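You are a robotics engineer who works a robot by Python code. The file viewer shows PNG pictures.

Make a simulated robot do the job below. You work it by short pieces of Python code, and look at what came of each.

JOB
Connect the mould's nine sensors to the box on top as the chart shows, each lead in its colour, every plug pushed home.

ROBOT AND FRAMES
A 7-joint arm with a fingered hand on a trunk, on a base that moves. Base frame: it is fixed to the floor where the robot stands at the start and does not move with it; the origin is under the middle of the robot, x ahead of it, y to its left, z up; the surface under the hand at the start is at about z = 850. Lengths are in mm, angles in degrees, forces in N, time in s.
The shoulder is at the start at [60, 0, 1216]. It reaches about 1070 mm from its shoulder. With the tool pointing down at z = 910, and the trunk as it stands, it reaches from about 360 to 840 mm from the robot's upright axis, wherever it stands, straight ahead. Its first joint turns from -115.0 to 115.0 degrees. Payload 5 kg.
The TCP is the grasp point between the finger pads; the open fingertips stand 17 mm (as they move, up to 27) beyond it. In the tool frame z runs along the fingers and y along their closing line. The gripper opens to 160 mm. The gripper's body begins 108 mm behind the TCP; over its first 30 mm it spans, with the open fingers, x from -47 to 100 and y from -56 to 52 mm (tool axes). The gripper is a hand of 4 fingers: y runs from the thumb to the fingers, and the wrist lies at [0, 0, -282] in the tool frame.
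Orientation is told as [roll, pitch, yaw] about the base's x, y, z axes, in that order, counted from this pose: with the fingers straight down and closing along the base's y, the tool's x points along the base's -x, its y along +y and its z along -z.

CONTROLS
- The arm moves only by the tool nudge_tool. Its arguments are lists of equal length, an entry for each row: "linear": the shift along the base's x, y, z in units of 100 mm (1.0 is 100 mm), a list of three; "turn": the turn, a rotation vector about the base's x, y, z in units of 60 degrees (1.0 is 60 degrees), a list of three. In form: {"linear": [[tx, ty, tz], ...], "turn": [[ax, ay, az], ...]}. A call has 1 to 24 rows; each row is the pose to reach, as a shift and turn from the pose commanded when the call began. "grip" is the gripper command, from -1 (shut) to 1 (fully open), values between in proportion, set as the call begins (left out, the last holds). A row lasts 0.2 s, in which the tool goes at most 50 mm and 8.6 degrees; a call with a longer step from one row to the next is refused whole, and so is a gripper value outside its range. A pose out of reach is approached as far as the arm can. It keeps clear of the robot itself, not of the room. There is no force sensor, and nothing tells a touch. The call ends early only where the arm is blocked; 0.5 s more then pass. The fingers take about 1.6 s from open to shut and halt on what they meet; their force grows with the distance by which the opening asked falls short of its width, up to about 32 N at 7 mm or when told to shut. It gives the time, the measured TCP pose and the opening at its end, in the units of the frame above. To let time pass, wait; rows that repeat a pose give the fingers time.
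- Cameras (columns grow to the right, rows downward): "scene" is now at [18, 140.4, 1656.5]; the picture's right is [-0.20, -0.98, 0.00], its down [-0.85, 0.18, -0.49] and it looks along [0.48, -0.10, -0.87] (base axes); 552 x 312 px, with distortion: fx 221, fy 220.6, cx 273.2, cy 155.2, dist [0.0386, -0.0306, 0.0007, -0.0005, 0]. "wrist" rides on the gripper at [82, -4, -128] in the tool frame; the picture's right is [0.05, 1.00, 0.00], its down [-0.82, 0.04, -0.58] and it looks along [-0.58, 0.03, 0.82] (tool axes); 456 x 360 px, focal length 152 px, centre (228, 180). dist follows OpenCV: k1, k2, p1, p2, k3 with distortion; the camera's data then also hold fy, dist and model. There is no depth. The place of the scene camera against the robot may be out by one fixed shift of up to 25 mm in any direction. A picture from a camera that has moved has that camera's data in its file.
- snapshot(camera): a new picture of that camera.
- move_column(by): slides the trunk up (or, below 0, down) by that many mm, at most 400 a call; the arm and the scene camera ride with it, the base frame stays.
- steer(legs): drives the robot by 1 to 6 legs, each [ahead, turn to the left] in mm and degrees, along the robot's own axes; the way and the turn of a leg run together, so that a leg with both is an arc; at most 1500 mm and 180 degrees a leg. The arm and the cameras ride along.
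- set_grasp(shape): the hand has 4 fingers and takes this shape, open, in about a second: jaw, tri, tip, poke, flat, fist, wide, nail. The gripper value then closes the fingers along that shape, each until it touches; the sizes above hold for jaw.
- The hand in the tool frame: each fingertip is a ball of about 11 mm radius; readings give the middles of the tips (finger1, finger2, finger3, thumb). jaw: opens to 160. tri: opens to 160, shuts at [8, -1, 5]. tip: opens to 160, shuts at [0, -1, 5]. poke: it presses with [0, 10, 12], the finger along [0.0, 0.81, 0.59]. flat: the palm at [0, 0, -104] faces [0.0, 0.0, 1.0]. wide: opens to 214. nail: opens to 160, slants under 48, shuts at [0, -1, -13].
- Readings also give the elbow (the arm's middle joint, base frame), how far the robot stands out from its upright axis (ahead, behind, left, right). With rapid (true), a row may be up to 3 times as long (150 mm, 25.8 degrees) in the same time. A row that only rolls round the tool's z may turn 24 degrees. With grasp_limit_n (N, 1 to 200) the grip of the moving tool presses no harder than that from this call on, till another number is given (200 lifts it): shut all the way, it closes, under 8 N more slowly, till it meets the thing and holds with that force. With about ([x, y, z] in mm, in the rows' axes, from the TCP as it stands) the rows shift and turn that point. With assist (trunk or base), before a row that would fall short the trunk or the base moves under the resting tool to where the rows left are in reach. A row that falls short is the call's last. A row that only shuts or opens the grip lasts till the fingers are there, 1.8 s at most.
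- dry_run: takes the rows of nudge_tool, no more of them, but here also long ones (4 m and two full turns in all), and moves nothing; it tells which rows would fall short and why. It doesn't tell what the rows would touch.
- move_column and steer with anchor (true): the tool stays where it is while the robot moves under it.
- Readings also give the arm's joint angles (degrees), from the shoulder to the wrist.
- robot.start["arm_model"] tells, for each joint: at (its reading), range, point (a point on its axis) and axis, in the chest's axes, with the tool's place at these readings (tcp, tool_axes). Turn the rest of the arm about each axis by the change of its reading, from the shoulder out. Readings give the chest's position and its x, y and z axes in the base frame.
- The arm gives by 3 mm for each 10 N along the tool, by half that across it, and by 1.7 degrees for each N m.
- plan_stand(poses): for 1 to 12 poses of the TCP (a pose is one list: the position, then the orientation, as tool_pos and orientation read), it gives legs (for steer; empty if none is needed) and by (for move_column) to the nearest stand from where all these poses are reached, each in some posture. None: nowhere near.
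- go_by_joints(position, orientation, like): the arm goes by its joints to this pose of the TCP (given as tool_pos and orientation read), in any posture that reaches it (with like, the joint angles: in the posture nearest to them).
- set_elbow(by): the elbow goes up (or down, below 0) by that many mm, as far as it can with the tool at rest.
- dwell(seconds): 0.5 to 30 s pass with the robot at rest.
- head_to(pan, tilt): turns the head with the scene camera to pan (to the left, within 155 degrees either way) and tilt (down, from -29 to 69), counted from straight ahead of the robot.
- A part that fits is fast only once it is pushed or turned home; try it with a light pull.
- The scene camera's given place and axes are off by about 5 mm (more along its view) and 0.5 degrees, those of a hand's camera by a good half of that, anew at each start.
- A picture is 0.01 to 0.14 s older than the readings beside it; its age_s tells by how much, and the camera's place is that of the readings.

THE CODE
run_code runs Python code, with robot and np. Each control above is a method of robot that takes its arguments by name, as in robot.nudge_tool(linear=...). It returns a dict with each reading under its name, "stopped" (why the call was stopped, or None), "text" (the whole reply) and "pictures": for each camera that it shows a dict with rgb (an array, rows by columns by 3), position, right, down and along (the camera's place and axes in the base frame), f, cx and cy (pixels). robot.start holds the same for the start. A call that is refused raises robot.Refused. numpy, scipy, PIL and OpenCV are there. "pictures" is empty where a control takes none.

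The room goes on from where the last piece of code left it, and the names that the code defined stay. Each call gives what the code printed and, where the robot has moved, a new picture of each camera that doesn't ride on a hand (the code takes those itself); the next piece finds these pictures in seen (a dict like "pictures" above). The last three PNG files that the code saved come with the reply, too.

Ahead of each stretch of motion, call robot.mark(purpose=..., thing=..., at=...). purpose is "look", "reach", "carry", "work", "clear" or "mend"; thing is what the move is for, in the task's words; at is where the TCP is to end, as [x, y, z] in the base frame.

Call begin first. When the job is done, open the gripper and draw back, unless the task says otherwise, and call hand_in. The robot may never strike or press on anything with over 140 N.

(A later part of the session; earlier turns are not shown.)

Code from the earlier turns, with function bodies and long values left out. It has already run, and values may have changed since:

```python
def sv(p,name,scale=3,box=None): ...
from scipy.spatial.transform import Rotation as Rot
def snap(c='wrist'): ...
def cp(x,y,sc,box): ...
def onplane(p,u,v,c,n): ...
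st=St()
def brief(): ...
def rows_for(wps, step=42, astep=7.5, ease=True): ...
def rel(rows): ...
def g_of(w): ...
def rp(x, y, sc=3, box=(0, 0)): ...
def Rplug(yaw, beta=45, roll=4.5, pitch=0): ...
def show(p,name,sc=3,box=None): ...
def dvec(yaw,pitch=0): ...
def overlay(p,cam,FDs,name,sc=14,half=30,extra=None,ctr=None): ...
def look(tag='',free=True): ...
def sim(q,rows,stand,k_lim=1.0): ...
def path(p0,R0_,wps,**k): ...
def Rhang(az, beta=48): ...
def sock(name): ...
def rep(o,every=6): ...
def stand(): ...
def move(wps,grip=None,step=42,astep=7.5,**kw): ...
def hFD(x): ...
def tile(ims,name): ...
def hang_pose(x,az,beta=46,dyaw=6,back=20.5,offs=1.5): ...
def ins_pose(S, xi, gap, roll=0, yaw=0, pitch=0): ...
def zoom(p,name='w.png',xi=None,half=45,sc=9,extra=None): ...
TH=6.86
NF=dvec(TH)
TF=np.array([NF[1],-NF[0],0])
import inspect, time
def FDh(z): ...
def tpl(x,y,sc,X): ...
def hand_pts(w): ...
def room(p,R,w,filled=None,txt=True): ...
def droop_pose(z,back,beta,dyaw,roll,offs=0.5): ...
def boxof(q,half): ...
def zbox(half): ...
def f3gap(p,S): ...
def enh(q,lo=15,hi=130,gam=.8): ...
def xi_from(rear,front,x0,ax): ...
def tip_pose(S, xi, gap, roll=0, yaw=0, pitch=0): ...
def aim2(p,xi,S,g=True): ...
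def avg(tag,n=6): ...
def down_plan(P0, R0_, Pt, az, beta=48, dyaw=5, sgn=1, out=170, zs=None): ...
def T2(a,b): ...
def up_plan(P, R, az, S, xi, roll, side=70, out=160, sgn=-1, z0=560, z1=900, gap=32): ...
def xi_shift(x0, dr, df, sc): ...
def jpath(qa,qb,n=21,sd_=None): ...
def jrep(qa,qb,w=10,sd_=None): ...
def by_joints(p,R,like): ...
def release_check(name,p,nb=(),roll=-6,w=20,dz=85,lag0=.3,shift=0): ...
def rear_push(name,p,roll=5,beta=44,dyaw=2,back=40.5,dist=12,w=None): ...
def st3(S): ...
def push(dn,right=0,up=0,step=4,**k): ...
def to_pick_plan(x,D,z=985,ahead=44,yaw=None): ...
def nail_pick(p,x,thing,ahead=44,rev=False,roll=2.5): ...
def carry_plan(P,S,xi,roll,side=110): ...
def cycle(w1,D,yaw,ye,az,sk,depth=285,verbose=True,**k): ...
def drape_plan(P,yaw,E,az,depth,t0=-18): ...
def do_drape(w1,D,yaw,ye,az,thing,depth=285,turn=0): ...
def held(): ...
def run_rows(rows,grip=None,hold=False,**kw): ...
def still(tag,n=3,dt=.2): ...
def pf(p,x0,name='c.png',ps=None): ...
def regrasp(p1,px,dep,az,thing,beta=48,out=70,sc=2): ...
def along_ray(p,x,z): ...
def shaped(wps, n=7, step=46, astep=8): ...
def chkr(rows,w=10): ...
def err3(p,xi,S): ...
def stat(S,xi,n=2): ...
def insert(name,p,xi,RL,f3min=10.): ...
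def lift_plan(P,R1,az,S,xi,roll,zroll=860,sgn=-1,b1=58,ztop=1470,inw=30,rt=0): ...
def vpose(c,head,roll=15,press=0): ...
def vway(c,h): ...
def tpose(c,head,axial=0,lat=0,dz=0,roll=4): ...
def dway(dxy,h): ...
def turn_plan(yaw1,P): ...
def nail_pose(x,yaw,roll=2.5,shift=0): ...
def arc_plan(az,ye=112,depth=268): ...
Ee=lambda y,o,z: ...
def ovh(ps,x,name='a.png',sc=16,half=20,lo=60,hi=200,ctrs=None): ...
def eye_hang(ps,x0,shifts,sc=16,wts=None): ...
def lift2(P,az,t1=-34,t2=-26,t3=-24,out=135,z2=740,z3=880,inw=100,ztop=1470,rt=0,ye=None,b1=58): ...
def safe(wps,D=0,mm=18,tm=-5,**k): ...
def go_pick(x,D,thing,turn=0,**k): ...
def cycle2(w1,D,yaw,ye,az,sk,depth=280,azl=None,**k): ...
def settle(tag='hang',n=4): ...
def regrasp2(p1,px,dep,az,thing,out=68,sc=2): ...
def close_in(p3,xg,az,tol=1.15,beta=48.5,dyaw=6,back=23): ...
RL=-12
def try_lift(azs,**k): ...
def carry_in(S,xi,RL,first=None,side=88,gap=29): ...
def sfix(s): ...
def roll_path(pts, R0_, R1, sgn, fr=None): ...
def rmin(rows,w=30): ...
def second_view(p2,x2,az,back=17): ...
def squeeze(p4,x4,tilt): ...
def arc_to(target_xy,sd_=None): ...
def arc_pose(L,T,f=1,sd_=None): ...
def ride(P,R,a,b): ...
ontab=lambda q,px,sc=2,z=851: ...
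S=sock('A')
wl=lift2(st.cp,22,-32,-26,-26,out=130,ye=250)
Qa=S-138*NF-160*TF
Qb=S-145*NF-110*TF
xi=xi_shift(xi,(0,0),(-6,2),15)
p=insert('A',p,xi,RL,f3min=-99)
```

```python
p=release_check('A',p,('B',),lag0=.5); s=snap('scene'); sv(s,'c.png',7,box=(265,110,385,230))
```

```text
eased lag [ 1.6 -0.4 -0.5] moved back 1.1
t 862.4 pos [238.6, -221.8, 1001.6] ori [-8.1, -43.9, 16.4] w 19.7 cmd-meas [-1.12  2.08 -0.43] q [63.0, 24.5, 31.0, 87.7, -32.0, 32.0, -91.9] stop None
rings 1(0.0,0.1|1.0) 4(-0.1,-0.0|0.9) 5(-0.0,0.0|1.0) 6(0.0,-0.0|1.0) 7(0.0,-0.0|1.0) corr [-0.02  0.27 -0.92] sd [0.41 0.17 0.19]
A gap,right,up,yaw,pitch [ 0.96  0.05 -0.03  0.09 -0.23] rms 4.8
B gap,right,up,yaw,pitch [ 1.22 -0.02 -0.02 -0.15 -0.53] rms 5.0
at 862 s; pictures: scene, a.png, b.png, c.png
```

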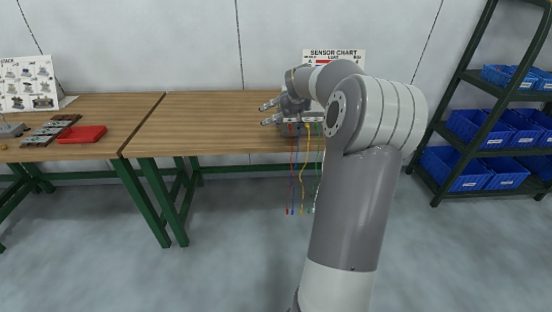

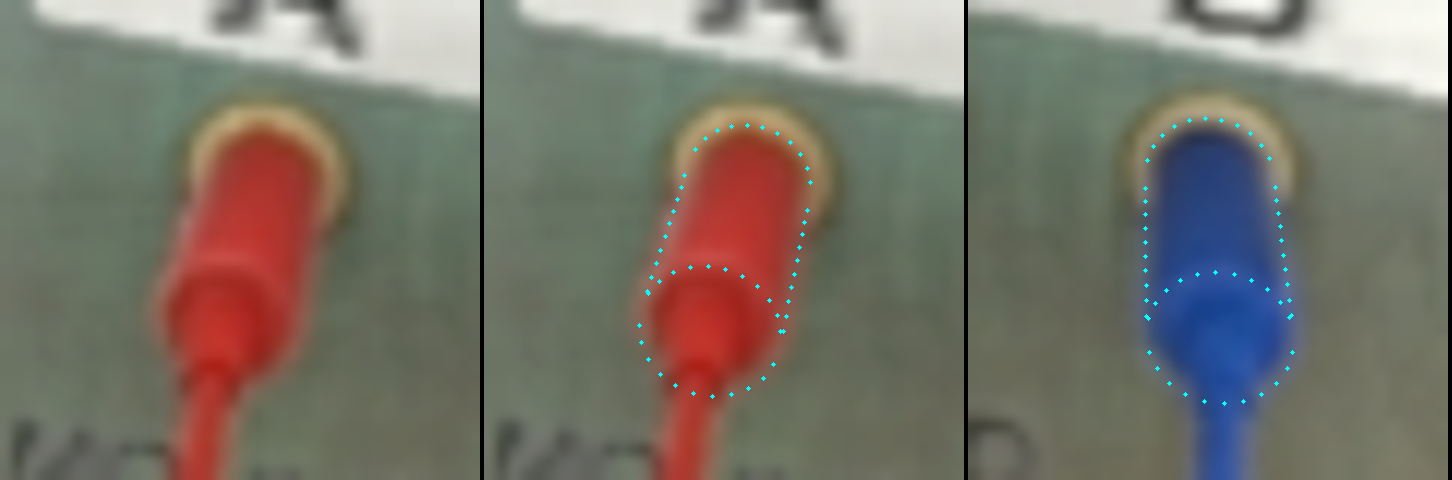

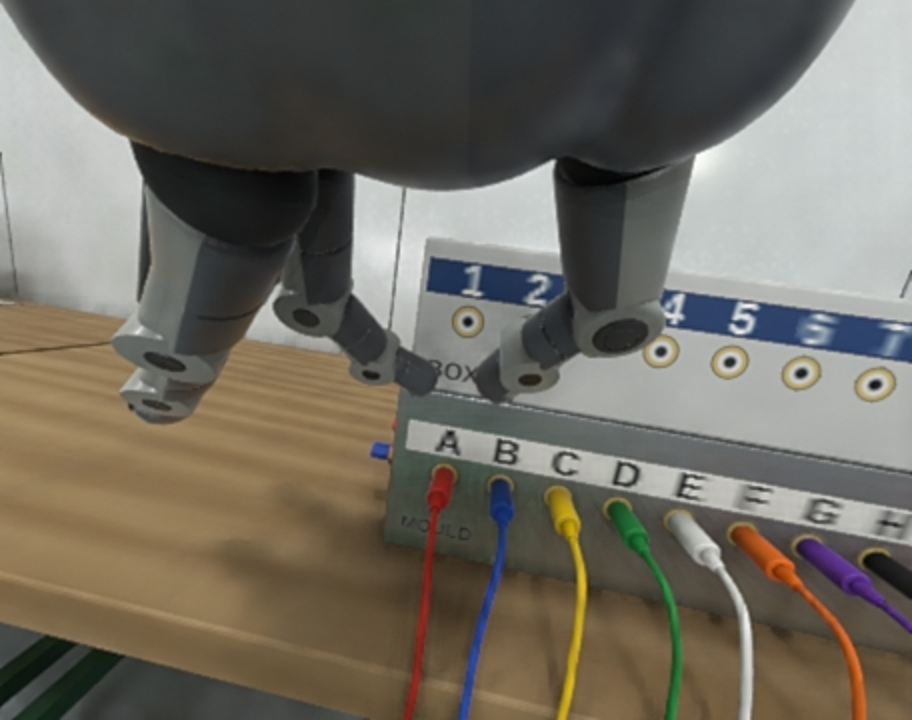

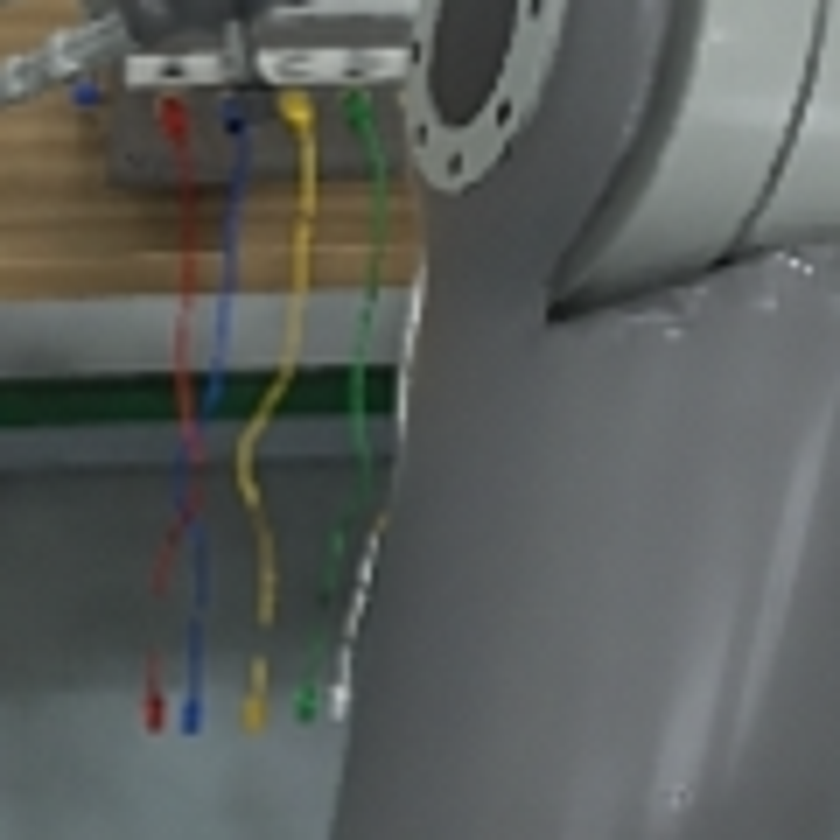

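```python
xiN=np.array([-2.3,-1.3,7.5,46.5,6.]); M=set('ABCDEFGHJ'); S5=sock('5')
for nme,f in (('left',set('1234')),('right',set('6789')),('both',set('12346789'))):
    print(nme)
    for r_ in (-20,-12,0,15,25,35,45,60,75,90,105):
        a=room(*ins_pose(S5,xiN,-1.5,r_),10,filled=f|M); b=room(*ins_pose(S5,xiN,-1.5,r_),20,filled=f|M,txt=False)['plug']; print('  ',r_,a,' open20:',float(b[0]),b[1])
```

```text
left
   -20 face 2.7 f3; table 112.1 f1; plug -4.3 f2K; cord -11.6 f1K;  open20: -6.5 f3
   -12 face 2.7 f3; table 123.7 f1; plug -4.3 f2K; cord -8.7 f1K;  open20: -10.0 f3
   0 face 2.7 f3; table 142.5 f1; plug -0.9 f2K; cord -1.9 f2K;  open20: -0.8 f2K
   15 face 2.7 f3; table 159.8 thumb; plug 5.7 f2K; cord 4.6 f1;  open20: 2.0 f2
   25 face 8.4 f3; table 157.2 thumb; plug 8.5 f2; cord 12.5 f2K;  open20: 4.3 f2
   35 face 11.3 thumb; table 152.8 thumbK; plug 10.3 f2; cord 16.4 f2;  open20: 7.3 f2
   45 face 11.3 thumb; table 142.1 thumbP; plug 12.6 f2; cord 18.5 f2;  open20: 10.8 f2
   60 face 11.3 thumb; table 126.0 thumbP; plug 16.4 f2; cord 22.3 f2;  open20: 16.3 f2
   75 face 11.3 thumb; table 112.2 thumbP; plug 20.4 f2; cord 26.2 f2;  open20: 21.8 f2
   90 face 11.3 thumb; table 101.7 thumbP; plug 24.4 f2; cord 30.1 f2;  open20: 27.1 f2
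   105 face 11.3 thumb; table 89.1 body; plug 21.0 thumb; cord 26.9 thumb;  open20: 22.0 thumb
right
   -20 face 2.7 f3; table 112.1 f1; plug 7.4 thumb; cord 10.0 thumbK;  open20: 2.5 thumb
   -12 face 2.7 f3; table 123.7 f1; plug 3.9 thumbK; cord 5.6 thumbK;  open20: 0.6 thumb
   0 face 2.7 f3; table 142.5 f1; plug -0.5 thumbK; cord -0.7 thumbK;  open20: -1.7 thumbK
   15 face 2.7 f3; table 159.8 thumb; plug -7.0 thumbK; cord -6.1 thumbK;  open20: -9.4 thumbK
   25 face 8.4 f3; table 157.2 thumb; plug -10.7 thumbK; cord -7.5 thumbK;  open20: -10.8 thumbK
   35 face 11.3 thumb; table 152.8 thumbK; plug -10.7 thumbK; cord -9.2 thumbK;  open20: -10.8 thumbK
   45 face 11.3 thumb; table 142.1 thumbP; plug -9.6 thumbK; cord -5.1 thumbK;  open20: -8.8 thumbK
   60 face 11.3 thumb; table 126.0 thumbP; plug -1.3 thumbK; cord 0.8 thumbM;  open20: 0.9 thumbK
   75 face 11.3 thumb; table 112.2 thumbP; plug 7.6 thumbK; cord 1.1 thumbP;  open20: 10.6 thumbK
   90 face 11.3 thumb; table 101.7 thumbP; plug 16.3 thumbK; cord 5.2 thumbP;  open20: 19.8 thumbK
   105 face 11.3 thumb; table 89.1 body; plug 17.8 f2K; cord -3.8 body;  open20: 21.4 f2K
both
   -20 face 2.7 f3; table 112.1 f1; plug -4.3 f2K; cord -11.6 f1K;  open20: -6.5 f3
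   -12 face 2.7 f3; table 123.7 f1; plug -4.3 f2K; cord -8.7 f1K;  open20: -10.0 f3
   0 face 2.7 f3; table 142.5 f1; plug -0.9 f2K; cord -1.9 f2K;  open20: -1.7 thumbK
   15 face 2.7 f3; table 159.8 thumb; plug -7.0 thumbK; cord -6.1 thumbK;  open20: -9.4 thumbK
   25 face 8.4 f3; table 157.2 thumb; plug -10.7 thumbK; cord -7.5 thumbK;  open20: -10.8 thumbK
   35 face 11.3 thumb; table 152.8 thumbK; plug -10.7 thumbK; cord -9.2 thumbK;  open20: -10.8 thumbK
   45 face 11.3 thumb; table 142.1 thumbP; plug -9.6 thumbK; cord -5.1 thumbK;  open20: -8.8 thumbK
   60 face 11.3 thumb; table 126.0 thumbP; plug -1.3 thumbK; cord 0.8 thumbM;  open20: 0.9 thumbK
   75 face 11.3 thumb; table 112.2 thumbP; plug 7.6 thumbK; cord 1.1 thumbP;  open20: 10.6 thumbK
   90 face 11.3 thumb; table 101.7 thumbP; plug 16.3 thumbK; cord 5.2 thumbP;  open20: 19.8 thumbK
   105 face 11.3 thumb; table 89.1 body; plug 17.8 f2K; cord -3.8 body;  open20: 21.4 f2K
at 862 s; pictures: none, as the robot has not moved
```

```python
s=snap('scene'); sf=sfix(s)
def tail_from_scene(px,out=95,sf=None):
    return onplane(sf,px[0],px[1],sock('E')-out*NF,NF)
for nme,px in (('red',(155,712)),('blue',(191,715)),('yellow',(254,712)),('green',(306,705)),('white',(339,698))):
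    X=tail_from_scene(cp(*px,7,(265,110)),95,sf); print(nme,X,round((X-sock('A'))@TF))
def Pf(k,out,t,z): P=sock(k)-out*NF+t*TF; P[2]=z; return P
def up2(gp,gR,az,S,xi,RL,k0,gap=30,out=215):
    a=dvec(az); t0=(gp-S)@TF; p1,R1=ins_pose(S,xi,95,RL); p2,_=ins_pose(S,xi,gap,RL)
    Q=lambda o,t,z:np.r_[(S-o*NF+t*TF)[:2],z]
    pts=[gp-55*a+[0,0,45],Q(out-15,t0-30,gp[2]+170),Q(out,t0*.7,720),Q(out,t0*.35,880),Q(out-25,t0*.1,1000),p1]
    return roll_path(pts,gR,R1,-1,fr=[0,.12,.4,.7,.95,1])+[(p2,R1,22)]
PAIR=dict(A='4',B='1',C='7',D='2',E='9',F='3',G='5',H='8',J='6')
for k in 'AEJ':
  for az in (-35,):
    xh=np.r_[Pf(k,95,0,385),0,0]; gp,gR=hang_pose(xh,az,beta=48.5,dyaw=6,back=23)
    q0=sim([45,80,0,85,-40,-45,120],[(gp,gR)]*6,stand())[-1]; print(k,az,'grasp q',q0[0].round(0),round(q0[1]))
    for RLb in (70,80,90):
        w=up2(gp,gR,az,sock(PAIR[k]),xiN,RLb,k); rows=path(gp,gR,w); o=sim(q0[0],rows,stand()); print('   ',RLb,len(rows),rep(o),'q4min %d'%min(e[0][3] for e in o),'elbow',o[-1][2].round(0),rmin(rows,10)['table'])
```

```text
red [ 187.75 -225.67  403.19] -1
blue [ 191.29 -255.11  397.4 ] 29
yellow [ 197.45 -306.33  397.94] 80
green [ 202.48 -348.13  404.26] 122
white [ 205.62 -374.2   411.55] 149
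A -35 grasp q [-11. 109. -63.  71.  64.  25. 116.] 0
    70 32 maxerr 0  min|q6| 10  maxstep 19  q4max 133 q1 -19..60 q5 -60..72 q7 70..113 end [ 59.  43. -16.  75. -54. -97.  76.] q4min 75 elbow [-248. -353. 1211.] (59.3, 'f1')
    80 31 maxerr 0  min|q6| 9  maxstep 20  q4max 134 q1 -19..59 q5 -51..73 q7 77..113 end [  58.   46.  -18.   76.  -43. -104.   82.] q4min 75 elbow [-235. -354. 1196.] (64.9, 'f1')
    90 31 maxerr 0  min|q6| 8  maxstep 21  q4max 135 q1 -19..58 q5 -40..73 q7 85..113 end [  57.   49.  -20.   77.  -32. -112.   90.] q4min 76 elbow [-222. -352. 1182.] (71.2, 'f1')
E -35 grasp q [ 15.  95. -42.  71.  50.   1. 108.] 0
    70 32 maxerr 6  min|q6| 4  maxstep 15  q4max 122 q1 11..83 q5 -69..49 q7 87..108 end [  81.   74.   -4.   14.  -61. -108.  107.] q4min 14 elbow [-225. -502. 1007.] (59.3, 'f1')
    80 31 maxerr 6  min|q6| 4  maxstep 15  q4max 123 q1 11..83 q5 -61..49 q7 94..115 end [  81.   80.   -5.    9.  -53. -109.  115.] q4min 8 elbow [-225. -503.  999.] (64.9, 'f1')
    90 31 maxerr 4  min|q6| 4  maxstep 15  q4max 124 q1 11..83 q5 -52..49 q7 101..118 end [  81.   80.   -6.   14.  -44. -110.  118.] q4min 13 elbow [-224. -505.  972.] (71.2, 'f1')
J -35 grasp q [ 38.  94. -33.  60.  22.  -2. 115.] 0
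    70 32 maxerr 0  min|q6| 8  maxstep 9  q4max 112 q1 34..78 q5 -71..23 q7 76..117 end [ 72.  50.  -4.  60. -64. -97.  82.] q4min 60 elbow [-247. -423. 1172.] (59.3, 'f1')
    80 31 maxerr 0  min|q6| 8  maxstep 9  q4max 113 q1 34..79 q5 -64..23 q7 82..117 end [  73.   53.   -3.   61.  -56. -102.   87.] q4min 60 elbow [-241. -431. 1158.] (64.9, 'f1')
    90 31 maxerr 0  min|q6| 8  maxstep 9  q4max 114 q1 34..79 q5 -56..23 q7 88..117 end [  73.   55.   -3.   62.  -48. -106.   92.] q4min 62 elbow [-235. -435. 1145.] (71.2, 'f1')
at 862 s; pictures: none, as the robot has not moved
```

```python
import inspect
s=snap('scene'); sv(s,'a.png',2.5); p=look('now'); show(p,'b.png',2); brief(); print(st.r)
```

```text
t 862.4 pos [238.6, -221.8, 1001.6] ori [-8.1, -43.9, 16.4] w 19.7 cmd-meas [-1.12  2.08 -0.43] q [63.0, 24.5, 31.0, 87.7, -32.0, 32.0, -91.9] stop None
{'stopped': None, 'text': "t: 862.4\ntool_pos: [238.6, -221.8, 1001.6]\norientation: [-8.1, -43.9, 16.4]\nwidth: 19.7\nshape: tip\nfingertips: [[29.6, 124.1, -13.6], [0.1, 20.6, 6.3], [-29.2, 121.5, -12.9], [0.4, -21.6, 3.8]]\njoint angles: [63.0, 24.5, 31.0, 87.7, -32.0, 32.0, -91.9]\nelbow: [-338.7, -309.9, 1292.5]\njoints allow a turn about the tool's z of: [340.0, -90.0]\ntrunk travel left (down, up): [-563.0, 427.0]\nrobot x, y, heading: [-567.0, -299.3, 42.0]\nstands out: [741.0, 302.0, 345.0, 535.0]\nchest position: [-567.7, -297.5, 953.7]\nchest axes: [[0.7441, 0.668, 0.0], [-0.668, 0.7441, 0.0002], [0.0002, -0.0001, 1.0]]\nhead pan, tilt: [-38.0, 38.0]", 't': 862.4, 'tool_pos': [238.6, -221.8, 1001.6], 'orientation': [-8.1, -43.9, 16.4], 'width': 19.7, 'shape': 'tip', 'fingertips': [[29.6, 124.1, -13.6], [0.1, 20.6, 6.3], [-29.2, 121.5, -12.9], [0.4, -21.6, 3.8]], 'joint angles': [63.0, 24.5, 31.0, 87.7, -32.0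, 32.0, -91.9], 'elbow': [-338.7, -309.9, 1292.5], "joints allow a turn about the tool's z of": [340.0, -90.0], 'trunk travel left (down, up)': [-563.0, 427.0], 'robot x, y, heading': [-567.0, -299.3, 42.0], 'stands out': [741.0, 302.0, 345.0, 535.0], 'chest position': [-567.7, -297.5, 953.7], 'chest axes': [[0.7441, 0.668, 0.0], [-0.668, 0.7441, 0.0002], [0.0002, -0.0001, 1.0]], 'head pan, tilt': [-38.0, 38.0], 'pictures': {}}
at 862 s; pictures: a.png, b.png
```

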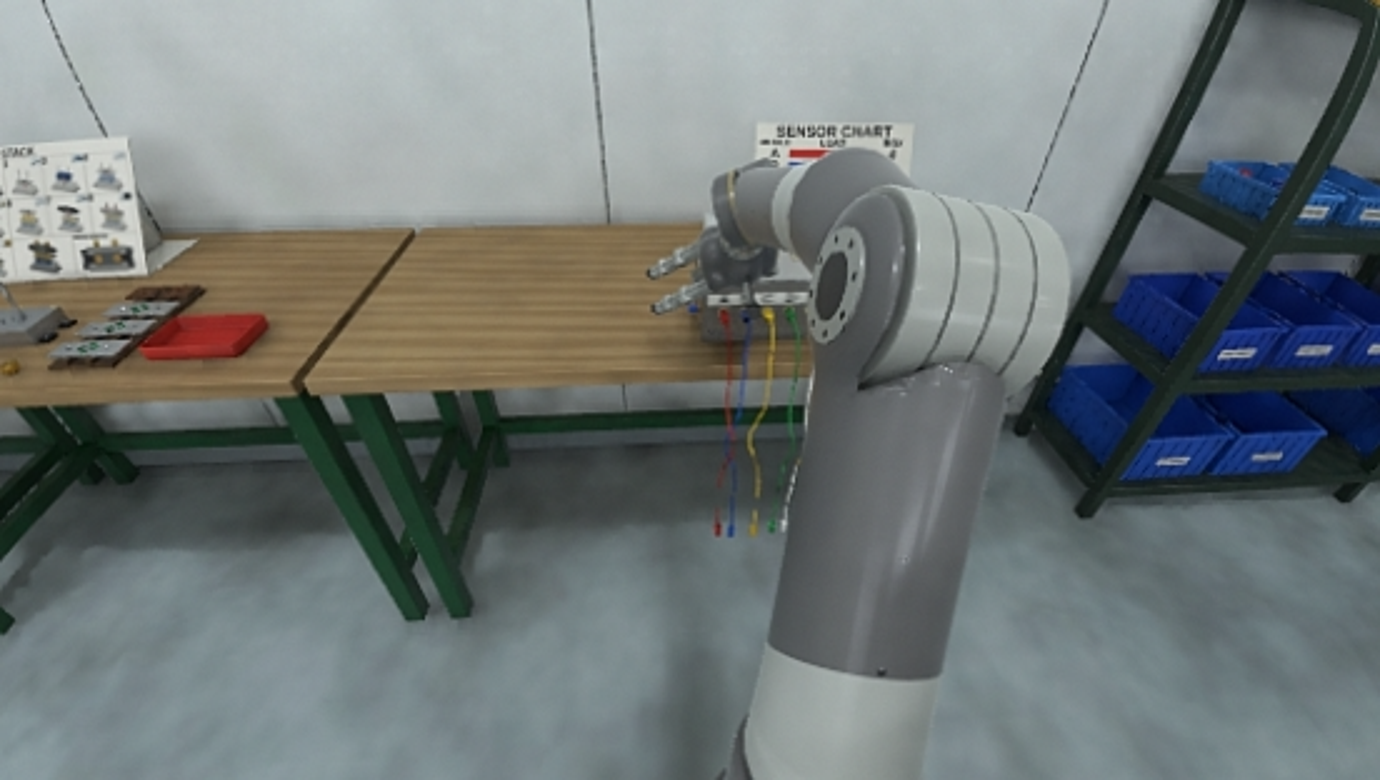

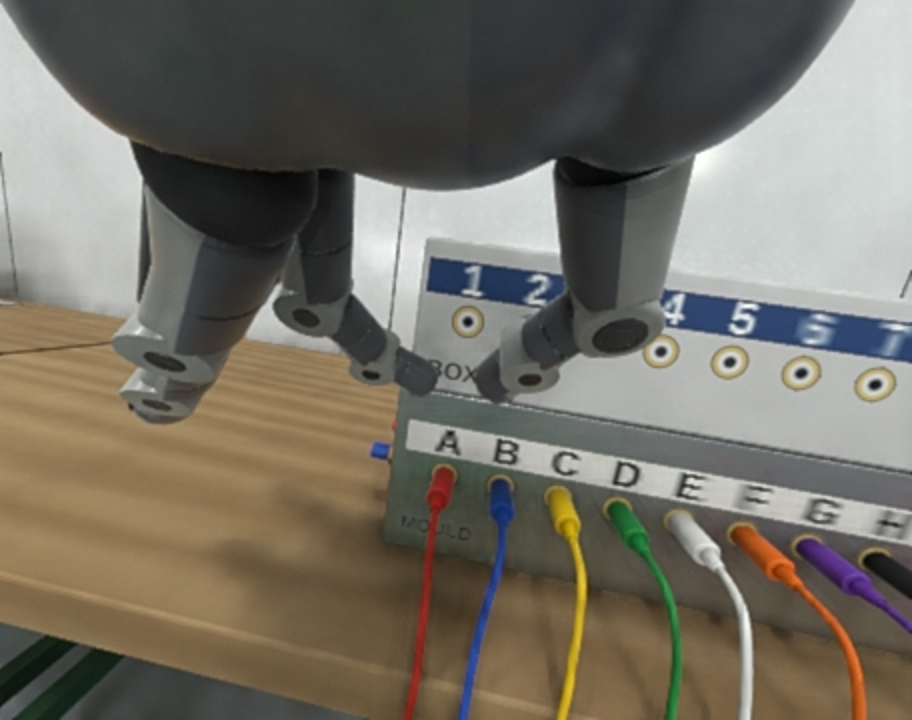

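```python
TAIL={'A':[188,-226,403],'B':[191,-255,397],'C':[197,-306,398],'D':[202,-348,404],'E':[206,-374,412],'F':[212,-425,400],'G':[216,-465,400],'H':[221,-505,520],'J':[226,-545,420]}
def dn2(P0,R0_,x,az,sgn=1,out=235,back=68,fr=None):
    gp,gR=hang_pose(np.array(x,float),az,beta=48.5,dyaw=6,back=23,offs=.7); pre=gp-back*dvec(az)+[0,0,-2]
    E=sock('E'); t0=(P0-E)@TF; t1=(pre-E)@TF
    Q=lambda o,s,z:np.r_[(E-o*NF+(t0+(t1-t0)*s)*TF)[:2],z]
    pts=[Q(out-50,.1,P0[2]-15),Q(out,.35,870),Q(out,.7,700),Q(out-15,1,gp[2]+130),pre]
    return roll_path(pts,R0_,gR,sgn,fr=fr or [.06,.33,.64,.92,1]),gp,gR
for az in (-35,-45,-25):
  for sgn in (1,-1):
    w,gp,gR=dn2(st.cp,st.cR,[*TAIL['A'],0,0],az,sgn)
    rows=rows_for(w+[(gp,gR)]); o=sim(st.r['joint angles'],rows,stand())
    print(az,sgn,len(rows),rep(o),rmin(rows))
    o2=sim(o[-1][0],path(gp,gR,up2(gp,gR,az,sock('4'),xiN,80,0)),stand()); print('     up',len(o2),rep(o2),'q4min',min(e[0][3] for e in o2).round())
```

```text
-35 1 36 maxerr 37  min|q6| 15  maxstep 20  q4max 130 q1 42..73 q5 -164..-14 q7 -88..172 end [  63.  105.   61.   73. -164.   86.  172.] {'face': (66.2, 'thumbK'), 'table': (50.5, 'f1'), 'plug': (78.6, 'thumb'), 'cord': (64.9, 'f1')}
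     up 31 maxerr 406  min|q6| 1  maxstep 25  q4max 135 q1 64..112 q5 -164..-163 q7 95..172 end [ 108.   80.   89.   76. -164.  -48.   97.] q4min 76.0
-35 -1 29 maxerr 0  min|q6| 18  maxstep 13  q4max 129 q1 25..78 q5 -122..-15 q7 -149..-72 end [  30.   82.    5.   73. -107.   44. -149.] {'face': (64.4, 'thumb'), 'table': (113.2, 'thumbP'), 'plug': (78.5, 'f2'), 'cord': (75.9, 'f2')}
     up 31 maxerr 515  min|q6| 1  maxstep 34  q4max 137 q1 26..112 q5 -164..-109 q7 -172..-131 end [  99.   90.  115.   57. -164.  -84. -172.] q4min 57.0
-45 1 38 maxerr 30  min|q6| 18  maxstep 17  q4max 128 q1 36..72 q5 -164..-15 q7 -88..172 end [  59.  107.   65.   65. -164.   93.  172.] {'face': (56.5, 'thumbP'), 'table': (49.2, 'f1'), 'plug': (78.6, 'thumb'), 'cord': (61.9, 'f1')}
     up 32 maxerr 413  min|q6| 0  maxstep 16  q4max 135 q1 59..112 q5 -164..-160 q7 95..172 end [ 108.   80.   89.   76. -164.  -48.   97.] q4min 72.0
-45 -1 28 maxerr 0  min|q6| 21  maxstep 11  q4max 127 q1 26..77 q5 -111..-17 q7 -158..-76 end [  30.   85.    9.   65.  -99.   53. -158.] {'face': (56.5, 'thumbP'), 'table': (109.6, 'thumbP'), 'plug': (78.6, 'f2'), 'cord': (76.0, 'f2')}
     up 32 maxerr 526  min|q6| 2  maxstep 22  q4max 136 q1 27..112 q5 -164..-100 q7 -172..-137 end [  99.   90.  115.   57. -164.  -84. -172.] q4min 57.0
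-25 1 35 maxerr 43  min|q6| 12  maxstep 24  q4max 132 q1 42..75 q5 -164..-12 q7 -88..172 end [  67.  102.   57.   79. -164.   78.  172.] {'face': (66.2, 'thumb'), 'table': (52.1, 'f1'), 'plug': (78.5, 'thumb'), 'cord': (66.1, 'f1')}
     up 30 maxerr 397  min|q6| 3  maxstep 30  q4max 135 q1 68..112 q5 -164..-160 q7 95..172 end [ 108.   80.   89.   76. -164.  -48.   97.] q4min 76.0
-25 -1 29 maxerr 0  min|q6| 14  maxstep 17  q4max 130 q1 24..80 q5 -135..-14 q7 -136..-66 end [  27.   80.   -1.   79. -119.   34. -136.] {'face': (64.3, 'thumb'), 'table': (114.3, 'f1'), 'plug': (78.5, 'f2'), 'cord': (75.9, 'f2')}
     up 30 maxerr 505  min|q6| 2  maxstep 36  q4max 138 q1 24..112 q5 -164..-122 q7 -172..-123 end [  99.   90.  115.   57. -164.  -84. -172.] q4min 57.0
at 862 s; pictures: none, as the robot has not moved
```

```python
def away(P0,R0_,x,az,out=225,back=68):
    # from beside a box socket (hand rolled to the right) down to a hanging plug
    gp,gR=hang_pose(np.array(x,float),az,beta=48.5,dyaw=6,back=23,offs=.7); pre=gp-back*dvec(az)+[0,0,-2]
    E=sock('E'); t0=(P0-E)@TF; t1=(pre-E)@TF
    Q=lambda o,s,z:np.r_[(E-o*NF+(t0+(t1-t0)*s)*TF)[:2],z]
    pts=[Q(out-40,.05,P0[2]-25),Q(out,.35,870),Q(out,.7,700),Q(out-15,1,gp[2]+130),pre]
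    return roll_path(pts,R0_,gR,1,fr=[.06,.33,.64,.92,1]),gp,gR
def ik(P,R,q0,sd_,n=8):
    o=sim(q0,[(P,R)]*n,sd_); return o[-1][0],o[-1][1]
def cycle(sd_,az=-35,RL=80,q0=(50,46,-10,76,-43,-104,82),names='ABCDEFGHJ',verbose=False):
    P,R=ins_pose(sock('4'),xiN,70,RL); q,e=ik(P,R,q0,sd_); out=[]
    for k in names:
        w,gp,gR=away(P,R,[*TAIL[k],0,0],az); o=sim(q,path(P,R,w+[(gp,gR)]),sd_); qg=o[-1][0]
        w2=up2(gp,gR,az,sock(PAIR[k]),xiN,RL,0)+[ins_pose(sock(PAIR[k]),xiN,0,RL)]; o2=sim(qg,path(gp,gR,w2),sd_); q=o2[-1][0]; P,R=w2[-1][:2]
        Q=np.array([a[0] for a in o+o2]); out.append((max(a[1] for a in o+o2),Q[:,3].min(),Q[:,3].max(),abs(Q[:,5]).min(),abs(Q[:,5]).max(),abs(np.diff(Q,axis=0)).max(),abs(Q[:,4]).max(),abs(Q[:,6]).max()))
        if verbose: print(k,qg.round(),q.round(),np.round(out[-1]))
    o=np.array(out); return 'err %.0f q4 %.0f..%.0f |q6| %.0f..%.0f step %.0f q5 %.0f q7 %.0f'%(o[:,0].max(),o[:,1].min(),o[:,2].max(),o[:,3].min(),o[:,4].max(),o[:,5].max(),o[:,6].max(),o[:,7].max())
t0=time.time()
print(cycle(stand(),verbose=True),time.time()-t0)
for sd_ in [(-567,-298,0,954),(-500,-380,0,954),(-500,-450,0,954),(-520,-520,10,954),(-520,-450,0,860)]:
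    print(sd_,cycle(sd_,q0=(15,46,-10,76,-43,-104,82),names='AEJ'))
sf=sfix(s); print('shelf leg',onplane(sf,*cp(1085,515,2.5,(0,0)),np.zeros(3),np.array([0,0,1.])))
```

```text
A [ 15.  84. -16.  73. 112. -27.  47.] [ 61.  49. -13.  68. -48. -99.  83.] [  0.  68. 137.  17. 107.  21. 112.  91.]
B [ 19.  84. -15.  73. 105. -27.  50.] [ 50.  41. -12.  84. -47. -90.  71.] [  0.  73. 136.  21. 104.  16. 105.  89.]
C [ 22.  84. -17.  74.  98. -23.  53.] [  76.   64.    1.   39.  -61. -101.   97.] [  0.  39. 137.  22. 107.  18.  98.  97.]
D [ 26.  84. -18.  75.  91. -20.  56.] [ 62.  42.  -1.  80. -56. -86.  71.] [  0.  56. 131.  20. 105.  16.  91.  92.]
E [ 30.  82. -16.  75.  86. -21.  57.] [  82.   80.   18.    9.  -78. -102.  112.] [ 20.   9. 134.  21. 106.  16.  86. 114.]
F [-111.  -11.  147.    2.  -21. -164.  172.] [ 112.  -18.  147.    2.  164. -164. -128.] [1437.    2.    2.  109.  164.   47.  164.  172.]
G [ 112.  -18.  147.    2.  164. -164.  130.] [ 112.  -18.  147.    2.  164. -164. -133.] [1438.    2.    2.  164.  164.   13.  164.  139.]
H [ 112.  -18.  147.    2.  164. -164.  115.] [ 112.  -18.  147.    2.  164. -164. -140.] [1338.    2.    2.  164.  164.   13.  164.  140.]
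J [ 112.  -18.  147.    2.  164. -164.  119.] [ 112.  -18.  147.    2.  164. -164. -136.] [1437.    2.    2.  164.  164.   13.  164.  141.]
err 1438 q4 2..137 |q6| 17..164 step 47 q5 164 q7 172 6.089341402053833
(-567, -298, 0, 954) err 0 q4 26..140 |q6| 7..110 step 17 q5 110 q7 105
(-500, -380, 0, 954) err 48 q4 72..147 |q6| 26..113 step 12 q5 109 q7 97
(-500, -450, 0, 954) err 33 q4 71..147 |q6| 28..108 step 13 q5 120 q7 93
(-520, -520, 10, 954) err 0 q4 55..145 |q6| 24..104 step 13 q5 133 q7 90
(-520, -450, 0, 860) err 0 q4 72..145 |q6| 19..100 step 18 q5 126 q7 99
shelf leg [  643.2  -1414.74     0.  ]
at 862 s; pictures: none, as the robot has not moved
```

```python
az=-35
P,R=ins_pose(sock('4'),xiN,70,80); q,e=ik(P,R,(50,46,-10,76,-43,-104,82),stand()); print(q.round(),e)
w,gp,gR=away(P,R,[*TAIL['A'],0,0],az,out=200); rows=path(P,R,w+[(gp,gR)]); o=sim(q,rows,stand())
S=sock('A'); q0=st.r['joint angles']
for i in range(4,len(rows),2):
    Pi=rows[i][0]; txt,tr=jrep(q0,o[i][0],w=20)
    print(i,np.round([(S-Pi)@NF,(Pi-S)@TF,Pi[2]]),o[i][0].round(),txt)
    if i in (8,12,16): print(tr)
print(robot.dry_run(**dict(zip(('linear','turn'),rel([(st.cp-50*NF,st.cR)]))))['text'])
```

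```text
[  60.   41.  -17.   84.  -44. -107.   79.] 4.2523715624555283e-13
4 [177.  93. 945.] [ 51.  28. -25. 114. -49. -90.  81.] dev 112 face -12 table 76 len 298
6 [189.  78. 907.] [ 46.  26. -26. 121. -49. -80.  84.] dev 97 face -10 table 48 len 287
8 [200.  63. 870.] [ 42.  25. -26. 126. -49. -70.  88.] dev 86 face -10 table 24 len 288
[[  45.   37.   34.   37.   45.   58.   76.  100.  128.  162.  200.]
 [   1.   30.   54.   72.   85.   92.   95.   92.   86.   76.   63.]
 [1002.  984.  968.  953.  939.  926.  912.  900.  888.  878.  870.]]
10 [200.  46. 821.] [ 38.  26. -24. 131. -37. -61.  86.] dev 68 face -8 table -4 len 288
12 [200.  29. 773.] [ 33.  29. -21. 133. -22. -53.  86.] dev 56 face -4 table -12 len 307
[[  45.   44.   48.   56.   68.   84.  102.  123.  147.  173.  200.]
 [   1.    6.   12.   16.   20.   24.   27.   29.   30.   30.   29.]
 [1002.  966.  931.  900.  871.  845.  823.  805.  790.  780.  773.]]
14 [200.  12. 724.] [ 28.  33. -18. 132.  -8. -45.  88.] dev 57 face -2 table -12 len 345
16 [198.  -4. 678.] [ 21.  39. -18. 129.   9. -40.  90.] dev 71 face 1 table -12 len 398
[[  45.   45.   51.   61.   74.   90.  109.  130.  152.  175.  198.]
 [   1.  -16.  -31.  -41.  -49.  -51.  -50.  -44.  -34.  -20.   -4.]
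 [1002.  953.  906.  861.  820.  783.  751.  723.  702.  687.  678.]]
18 [194. -19. 634.] [ 14.  46. -19. 124.  27. -37.  91.] dev 94 face 8 table -13 len 460
20 [189. -34. 590.] [  6.  54. -22. 117.  44. -29.  91.] dev 112 face 15 table -13 len 521
22 [185. -48. 546.] [ -4.  64. -29. 108.  64. -16.  87.] dev 120 face 26 table -16 len 579
24 [167. -48. 480.] [-17.  86. -48.  96.  84.   7.  83.] dev 101 face 29 table -16 len 677
26 [149. -48. 414.] [-22. 106. -61.  82.  69.  25. 113.] dev 66 face 7 table -16 len 746
28 [ 99.  -3. 416.] [-12. 107. -65.  73.  67.  27. 112.] dev 65 face -12 table -25 len 696
every row is in reach
fingertips at the last pose, as now bent (base frame): [[134.0, -112.0, 978.0], [188.0, -206.0, 995.0], [177.0, -101.0, 1019.0], [195.0, -247.0, 1001.0]]
at 862 s; pictures: scene
```

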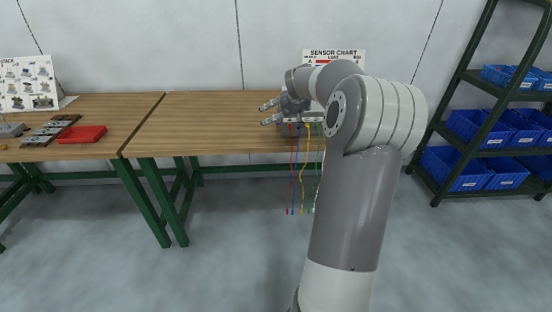

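```python
def R3(az,pitch,phi): return Rhang(az,pitch)@Rot.from_euler('z',phi,degrees=True).as_matrix()
def dec3(R):
    z=R[:,2]; az=np.degrees(np.arctan2(z[1],z[0])); pit=-np.degrees(np.arcsin(z[2])); M=Rhang(az,pit).T@R; return np.array([az,pit,np.degrees(np.arctan2(M[1,0],M[0,0]))])
print(dec3(gR),dec3(ins_pose(sock('4'),xiN,30,80)[1]),dec3(st.cR))
def via(gp,gR,az,Pt,Rt,out=200):
    # waypoints between a tail grasp (gp,gR) and a pose (Pt,Rt) before the box, bottom to top
    E=sock('E'); t0=(gp-E)@TF; t1=(Pt-E)@TF; a,b=dec3(gR),dec3(Rt)
    Q=lambda o,s,z:np.r_[(E-o*NF+(t0+(t1-t0)*s)*TF)[:2],z]
    O=lambda sa,sp,sr:R3(a[0]+(b[0]-a[0])*sa,a[1]+(b[1]-a[1])*sp,a[2]+(b[2]-a[2])*sr)
    zl=gp[2]+160
    return [(Q(out-15,0,zl)-30*TF,O(.02,.35,.1)),(Q(out,.3,(zl+880)/2),O(.25,.7,.42)),(Q(out,.65,880),O(.62,.92,.75)),(Q(out-30,.95,1000),O(.94,1,.97))]
def up3(gp,gR,az,S,xi,RL,gap=30,out=200):
    p1,R1=ins_pose(S,xi,90,RL); p2,_=ins_pose(S,xi,gap,RL)
    return [(gp-50*dvec(az)+[0,0,45],gR)]+via(gp,gR,az,p1,R1,out)+[(p1,R1),(p2,R1,22)]
def away(P0,R0_,x,az,out=200,back=68):
    gp,gR=hang_pose(np.array(x,float),az,beta=48.5,dyaw=6,back=23,offs=.7); pre=gp-back*dvec(az)+[0,0,-2]
    return via(gp,gR,az,P0,R0_,out)[::-1]+[(pre,gR)],gp,gR
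def cycle(sd_,az=-35,RL=80,q0=(50,46,-10,76,-43,-104,82),names='ABCDEFGHJ',verbose=False,out=200):
    P,R=ins_pose(sock('4'),xiN,70,RL); q,e=ik(P,R,q0,sd_); res=[]
    for k in names:
        w,gp,gR=away(P,R,[*TAIL[k],0,0],az,out); o=sim(q,path(P,R,w+[(gp,gR)]),sd_); qg=o[-1][0]
        w2=up3(gp,gR,az,sock(PAIR[k]),xiN,RL,out=out)+[ins_pose(sock(PAIR[k]),xiN,0,RL)]; o2=sim(qg,path(gp,gR,w2),sd_); q=o2[-1][0]; P,R=w2[-1][:2]
        Q=np.array([a[0] for a in o+o2]); res.append((max(a[1] for a in o+o2),Q[:,3].min(),Q[:,3].max(),abs(Q[:,5]).min(),abs(Q[:,5]).max(),abs(np.diff(Q,axis=0)).max(),abs(Q[:,4]).max(),abs(Q[:,6]).max()))
        if verbose: print(k,len(o),len(o2),qg.round(),q.round(),np.round(res[-1]))
    o=np.array(res); return 'err %.0f q4 %.0f..%.0f |q6| %.0f..%.0f step %.0f q5 %.0f q7 %.0f'%(o[:,0].max(),o[:,1].min(),o[:,2].max(),o[:,3].min(),o[:,4].max(),o[:,5].max(),o[:,6].max(),o[:,7].max())
print(cycle(stand(),names='ABCD',verbose=True))
print(cycle(stand(),az=-45,names='ABCD',verbose=True))
print(cycle((-567,-298,0,954),q0=(15,46,-10,76,-43,-104,82),names='EFGHJ',verbose=True))
```

```text
[-41.74  48.15  -9.01] [  50.63    2.57 -101.36] [  4.68  45.68 171.4 ]
A 27 30 [ 43.  86.  24.  73.  85. -59.  53.] [  59.   49.  -16.   68.  -45. -101.   84.] [  0.  68. 138.  59. 107.  11.  87.  84.]
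B 29 30 [ 46.  86.  25.  73.  82. -58.  53.] [ 50.  41. -13.  84. -46. -90.  71.] [  0.  73. 140.  58. 106.  10.  83.  80.]
C 29 30 [ 50.  86.  23.  74.  78. -54.  51.] [  72.   64.  -12.   39.  -48. -106.   99.] [  0.  39. 139.  54. 114.  11.  79.  99.]
D 29 30 [ 53.  84.  21.  75.  75. -50.  50.] [ 54.  43. -13.  80. -47. -93.  75.] [  0.  56. 137.  50. 113.  12.  76.  93.]
err 0 q4 39..140 |q6| 50..114 step 12 q5 87 q7 99
A 30 33 [ 39.  88.  24.  65.  98. -64.  53.] [  59.   49.  -16.   68.  -45. -101.   84.] [  0.  65. 139.  64. 107.  11. 100.  84.]
B 32 33 [ 43.  89.  25.  66.  94. -63.  53.] [ 50.  41. -13.  84. -47. -90.  71.] [  0.  66. 141.  63. 106.  10.  97.  80.]
C 32 33 [ 48.  88.  25.  67.  90. -60.  51.] [  72.   64.  -12.   39.  -48. -106.   99.] [  0.  39. 140.  60. 114.  11.  92.  99.]
D 32 33 [ 52.  87.  24.  68.  88. -58.  49.] [ 54.  43. -12.  80. -48. -93.  74.] [  0.  56. 138.  58. 112.  12.  89.  92.]
err 0 q4 39..141 |q6| 58..114 step 12 q5 100 q7 99
E 27 30 [ 10.  82.  21.  79.  76. -52.  53.] [  34.   71.  -11.   26.  -47. -108.  107.] [  0.  26. 139.  52. 117.  16.  77. 107.]
F 29 30 [ 14.  84.  19.  76.  72. -47.  51.] [ 11.  42. -14.  82. -46. -94.  74.] [  0.  48. 138.  47. 116.  13.  72.  98.]
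G 29 30 [ 16.  84.  17.  75.  70. -43.  49.] [  18.   48.  -14.   72.  -47. -100.   82.] [  0.  72. 137.  43. 107.   8.  70.  82.]
H 29 30 [ 10.  67.   4.  86.  76. -30.  46.] [  30.   61.  -10.   45.  -49. -106.   97.] [  0.  45. 134.  30. 114.  10.  76.  97.]
J 29 30 [ 16.  81.   7.  72.  68. -31.  47.] [  22.   51.  -13.   65.  -48. -102.   86.] [  0.  59. 129.  31. 113.  11.  68.  91.]
err 0 q4 26..139 |q6| 30..117 step 16 q5 77 q7 107
at 862 s; pictures: none, as the robot has not moved
```

```python
az=-38
P,R=ins_pose(sock('4'),xiN,70,80); q,e=ik(P,R,(50,46,-10,76,-43,-104,82),stand())
w,gp,gR=away(P,R,[*TAIL['A'],0,0],az); rows=path(P,R,w+[(gp,gR)]); o=sim(q,rows,stand())
S=sock('A')
for out1,z1 in ((170,985),(210,960)):
    W1=(Pf('A',out1,0,z1),Rplug(TH+4,36,0)); o1=sim(st.r['joint angles'],rows_for([W1]),stand()); q1=o1[-1][0]; print('W1',q1.round(),rmin(rows_for([W1]),20))
    for i in range(12,len(rows),2):
        Pi=rows[i][0]; txt,tr=jrep(q1,o[i][0],w=20)
        print(i,np.round([(S-Pi)@NF,(Pi-S)@TF,Pi[2]]),o[i][0].round(),txt)
        if i in (20,24): print(tr)
```

```text
W1 [  81.   11.   43.  104.  -13.   37. -108.] {'face': (61.9, 'thumb'), 'table': (118.2, 'f1'), 'plug': (75.2, 'f2'), 'cord': (73.5, 'f2')}
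12 [200.  47. 772.] [ 41.  41.   3. 136.  42. -91.  58.] dev 81 face 41 table 4 len 293
14 [200.  35. 728.] [ 38.  46.   9. 131.  59. -88.  61.] dev 100 face 28 table -10 len 351
16 [196.  15. 685.] [ 36.  52.  13. 124.  71. -88.  66.] dev 120 face 11 table -10 len 411
18 [191.  -4. 641.] [ 34.  57.  16. 116.  80. -86.  70.] dev 138 face -6 table -12 len 473
20 [187. -23. 598.] [ 33.  62.  18. 108.  88. -83.  73.] dev 156 face -10 table -13 len 536
[[170. 129.  94.  67.  48.  40.  46.  65.  97. 139. 187.]
 [  0. -35. -61. -77. -84. -84. -78. -68. -54. -39. -23.]
 [985. 966. 943. 914. 876. 829. 776. 722. 671. 628. 598.]]
22 [175. -38. 536.] [ 35.  69.  21.  99.  90. -77.  72.] dev 171 face -12 table -16 len 608
24 [156. -47. 455.] [ 37.  79.  23.  87.  89. -69.  67.] dev 187 face -13 table -39 len 698
[[170. 120.  75.  37.   7. -10. -11.   6.  40.  92. 156.]
 [  0. -33. -56. -71. -78. -80. -78. -74. -67. -58. -47.]
 [985. 969. 947. 915. 870. 811. 741. 664. 587. 515. 455.]]
26 [123. -27. 415.] [ 40.  85.  24.  76.  88. -63.  59.] dev 199 face -13 table -56 len 749
W1 [  88.    6.   47.  114.   -3.   31. -114.] {'face': (63.6, 'thumb'), 'table': (113.8, 'f1'), 'plug': (72.7, 'f2'), 'cord': (70.2, 'f2')}
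12 [200.  47. 772.] [ 41.  41.   3. 136.  42. -91.  58.] dev 65 face 71 table 30 len 251
14 [200.  35. 728.] [ 38.  46.   9. 131.  59. -88.  61.] dev 82 face 57 table 16 len 305
16 [196.  15. 685.] [ 36.  52.  13. 124.  71. -88.  66.] dev 102 face 39 table -3 len 368
18 [191.  -4. 641.] [ 34.  57.  16. 116.  80. -86.  70.] dev 123 face 19 table -12 len 433
20 [187. -23. 598.] [ 33.  62.  18. 108.  88. -83.  73.] dev 144 face -2 table -13 len 502
[[210. 166. 128.  98.  76.  66.  68.  83. 110. 146. 187.]
 [ -0. -25. -43. -53. -58. -58. -54. -49. -41. -32. -23.]
 [960. 951. 935. 910. 874. 829. 777. 723. 673. 630. 598.]]
22 [175. -38. 536.] [ 35.  69.  21.  99.  90. -77.  72.] dev 163 face -10 table -13 len 582
24 [156. -47. 455.] [ 37.  79.  23.  87.  89. -69.  67.] dev 185 face -12 table -22 len 682
[[210. 156. 108.  66.  34.  14.   9.  22.  52.  98. 156.]
 [ -0. -25. -41. -50. -54. -56. -56. -56. -55. -52. -47.]
 [960. 955. 942. 914. 872. 814. 744. 667. 589. 517. 455.]]
26 [123. -27. 415.] [ 40.  85.  24.  76.  88. -63.  59.] dev 201 face -13 table -52 len 742
at 862 s; pictures: none, as the robot has not moved
```

```python
res=[]
qref=[41,41,3,136,42,-91,58]
for out2 in (230,270,310):
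  for z2 in (900,820,740):
    for ori in ((-25,35,-25),(-10,30,-50),(10,35,-70),(-30,45,-10)):
        P2=Pf('A',out2,-10,z2); R2=R3(*ori); q2,e=ik(P2,R2,qref,stand(),4)
        J=jpath(q0,q2); rm=[room(*j,20,txt=False) for j in J]; mins=[min(r[k][0] for r in rm) for k in ('face','table','plug','cord')]
        res.append((min(mins),out2,z2,ori,q2.round(),round(e),mins))
for r_ in sorted(res,key=lambda r:-r[0])[:10]: print(r_)
```

```text
(np.float64(30.3), 230, 900, (-25, 35, -25), array([ 35.,   9.,  12., 130.,  94., -42.,  22.]), 0, [np.float64(30.3), np.float64(84.7), np.float64(62.0), np.float64(64.9)])
(np.float64(30.3), 230, 900, (-10, 30, -50), array([ 36.,   6.,   5., 138.,  50., -33.,  21.]), 0, [np.float64(30.3), np.float64(69.1), np.float64(53.1), np.float64(53.0)])
(np.float64(30.3), 230, 900, (10, 35, -70), array([ 47.,   4.,   3., 136., -31., -20.,  52.]), 0, [np.float64(30.3), np.float64(77.4), np.float64(54.1), np.float64(48.6)])
(np.float64(30.3), 230, 900, (-30, 45, -10), array([ 39.,   9.,  15., 122., 121., -42.,  13.]), 0, [np.float64(30.3), np.float64(95.3), np.float64(65.2), np.float64(69.0)])
(np.float64(30.3), 270, 900, (-25, 35, -25), array([ 35.,   4.,  13., 136.,  93., -42.,  25.]), 0, [np.float64(30.3), np.float64(96.8), np.float64(62.9), np.float64(66.1)])
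(np.float64(30.3), 270, 900, (-10, 30, -50), array([ 36.,   1.,   6., 144.,  50., -34.,  23.]), 0, [np.float64(30.3), np.float64(78.6), np.float64(56.0), np.float64(55.6)])
(np.float64(30.3), 270, 900, (10, 35, -70), array([ 45.,  -1.,  -1., 142., -32., -22.,  53.]), 0, [np.float64(30.3), np.float64(87.3), np.float64(58.0), np.float64(54.1)])
(np.float64(30.3), 270, 900, (-30, 45, -10), array([ 38.,   4.,  15., 129., 120., -41.,  15.]), 0, [np.float64(30.3), np.float64(112.5), np.float64(65.5), np.float64(69.0)])
(np.float64(30.3), 270, 820, (-25, 35, -25), array([ 37.,  16.,  15., 139.,  78., -50.,  47.]), 0, [np.float64(30.3), np.float64(35.8), np.float64(50.5), np.float64(52.7)])
(np.float64(30.3), 270, 820, (-30, 45, -10), array([ 39.,  14.,  17., 132., 100., -41.,  38.]), 0, [np.float64(30.3), np.float64(47.5), np.float64(55.5), np.float64(57.9)])
at 862 s; pictures: none, as the robot has not moved
```

```python
az=-38
P2=Pf('A',245,-10,880); R2=R3(-30,42,-12); q2,e=ik(P2,R2,qref,stand(),4); print(q2.round(),e,jrep(q0,q2,20)[0])
x0=np.array([*TAIL['A'],0,0.]); gp,gR=hang_pose(x0,az,beta=48.5,dyaw=6,back=23,offs=.7); pre=gp-72*dvec(az)
w=[(Pf('A',205,-45,570),R3(-38,36,-12)),(pre,gR)]
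o=sim(q2,path(P2,R2,w+[(gp,gR)]),stand()); print(rep(o),rmin(path(P2,R2,w)))
if max(a[1] for a in o)<3:
    robot.mark(purpose='reach',thing='red lead',at=list(gp))
    r=by_joints(P2,R2,q2); brief()
    if not st.bad:
        rows=shaped(w,n=4)
        if chkr(rows,30):
            run_rows(rows,grip=g_of(30),grasp_limit_n=200); brief(); p2=avg('pre',3); show(p2,'a.png',2)
```

```text
[ 38.  10.  15. 127. 109. -43.  25.] 2.7892829580447115e-13 dev 128 face 27 table 82 len 381
maxerr 0  min|q6| 45  maxstep 10  q4max 128 q1 24..36 q5 86..102 q7 37..81 end [ 35.  84.  13.  71.  95. -52.  53.] {'face': (121.4, 'thumb'), 'table': (122.4, 'thumb'), 'plug': (199.8, 'thumb'), 'cord': (142.8, 'thumb')}
t 867.4 pos [37.5, -234.6, 879.7] ori [13.1, 46.6, 167.8] w 19.8 cmd-meas [ 0.25 -0.08  0.3 ] q [39.1, 10.0, 16.9, 127.5, 109.0, -43.1, 25.2] stop None
14 rows maxerr 0  min|q6| 44  maxstep 10  q4max 128 q1 26..39 q5 86..107 q7 29..78 end [ 30.  81.  14.  80.  94. -56.  64.] {'face': (np.float64(121.4), 'thumb'), 'table': (np.float64(123.3), 'thumbK'), 'plug': (np.float64(195.2), 'thumb'), 'cord': (np.float64(142.3), 'thumb')}
t 870.7 pos [128.9, -180.2, 415.8] ori [8.2, 41.2, 147.2] w 30.6 cmd-meas [-1.59  0.52  0.43] q [28.2, 81.5, 11.3, 79.3, 95.9, -54.0, 63.4] stop None
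at 871 s; pictures: scene, a.png
```

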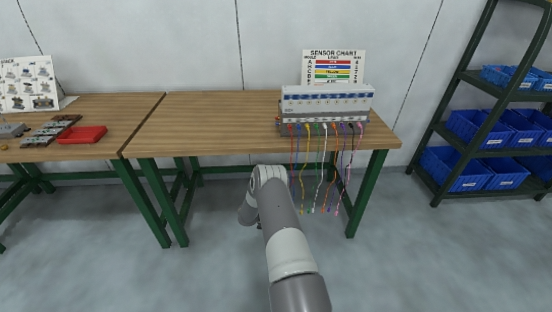

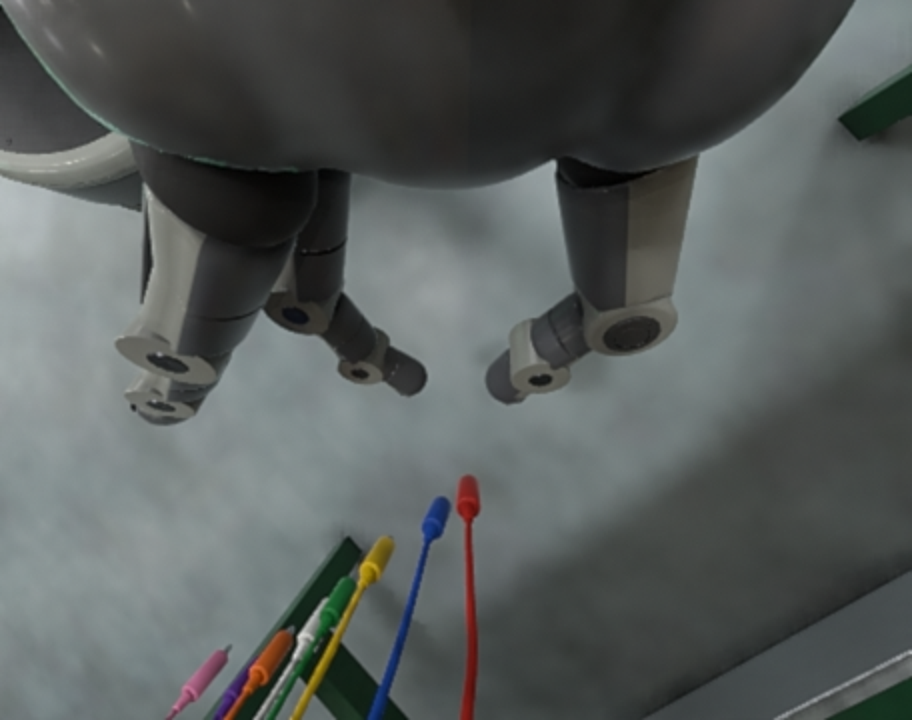

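```python
s=seen['scene']; sv(s,'b.png',8,(265,75,385,225))
c=onplane(p2,0,0,np.zeros(3),np.ones(3)) if False else None
def at_z(p,px,z,sc=2): return onplane(p['cam'],*rp(*px,sc),np.array([0,0,z]),np.array([0,0,1.]))
xr,r=pf(p2,[*at_z(p2,(468,497),403),0,0]); print('red',xr,r)
xb,r=pf(p2,[*at_z(p2,(436,518),398),0,0]); print('blue',xb,r)
tile([overlay(enh(p2,10,200,1.),p2['cam'],[hFD(xr),hFD(xb)],None,sc=14,half=28)],'a.png')
d=xb[:3]-xr[:3]; print('blue rel: depth',d@dvec(az),'right',d@dvec(az-90))
```

```text
red [ 200.   -226.99  383.54   -0.98   -5.81] 4.987960533337436
blue [ 205.81 -259.23  372.87    2.92   -0.1 ] 3.8665085739862186
blue rel: depth 24.430163943576563 right 21.826867832033873
at 871 s; pictures: b.png, c.png, a.png
```

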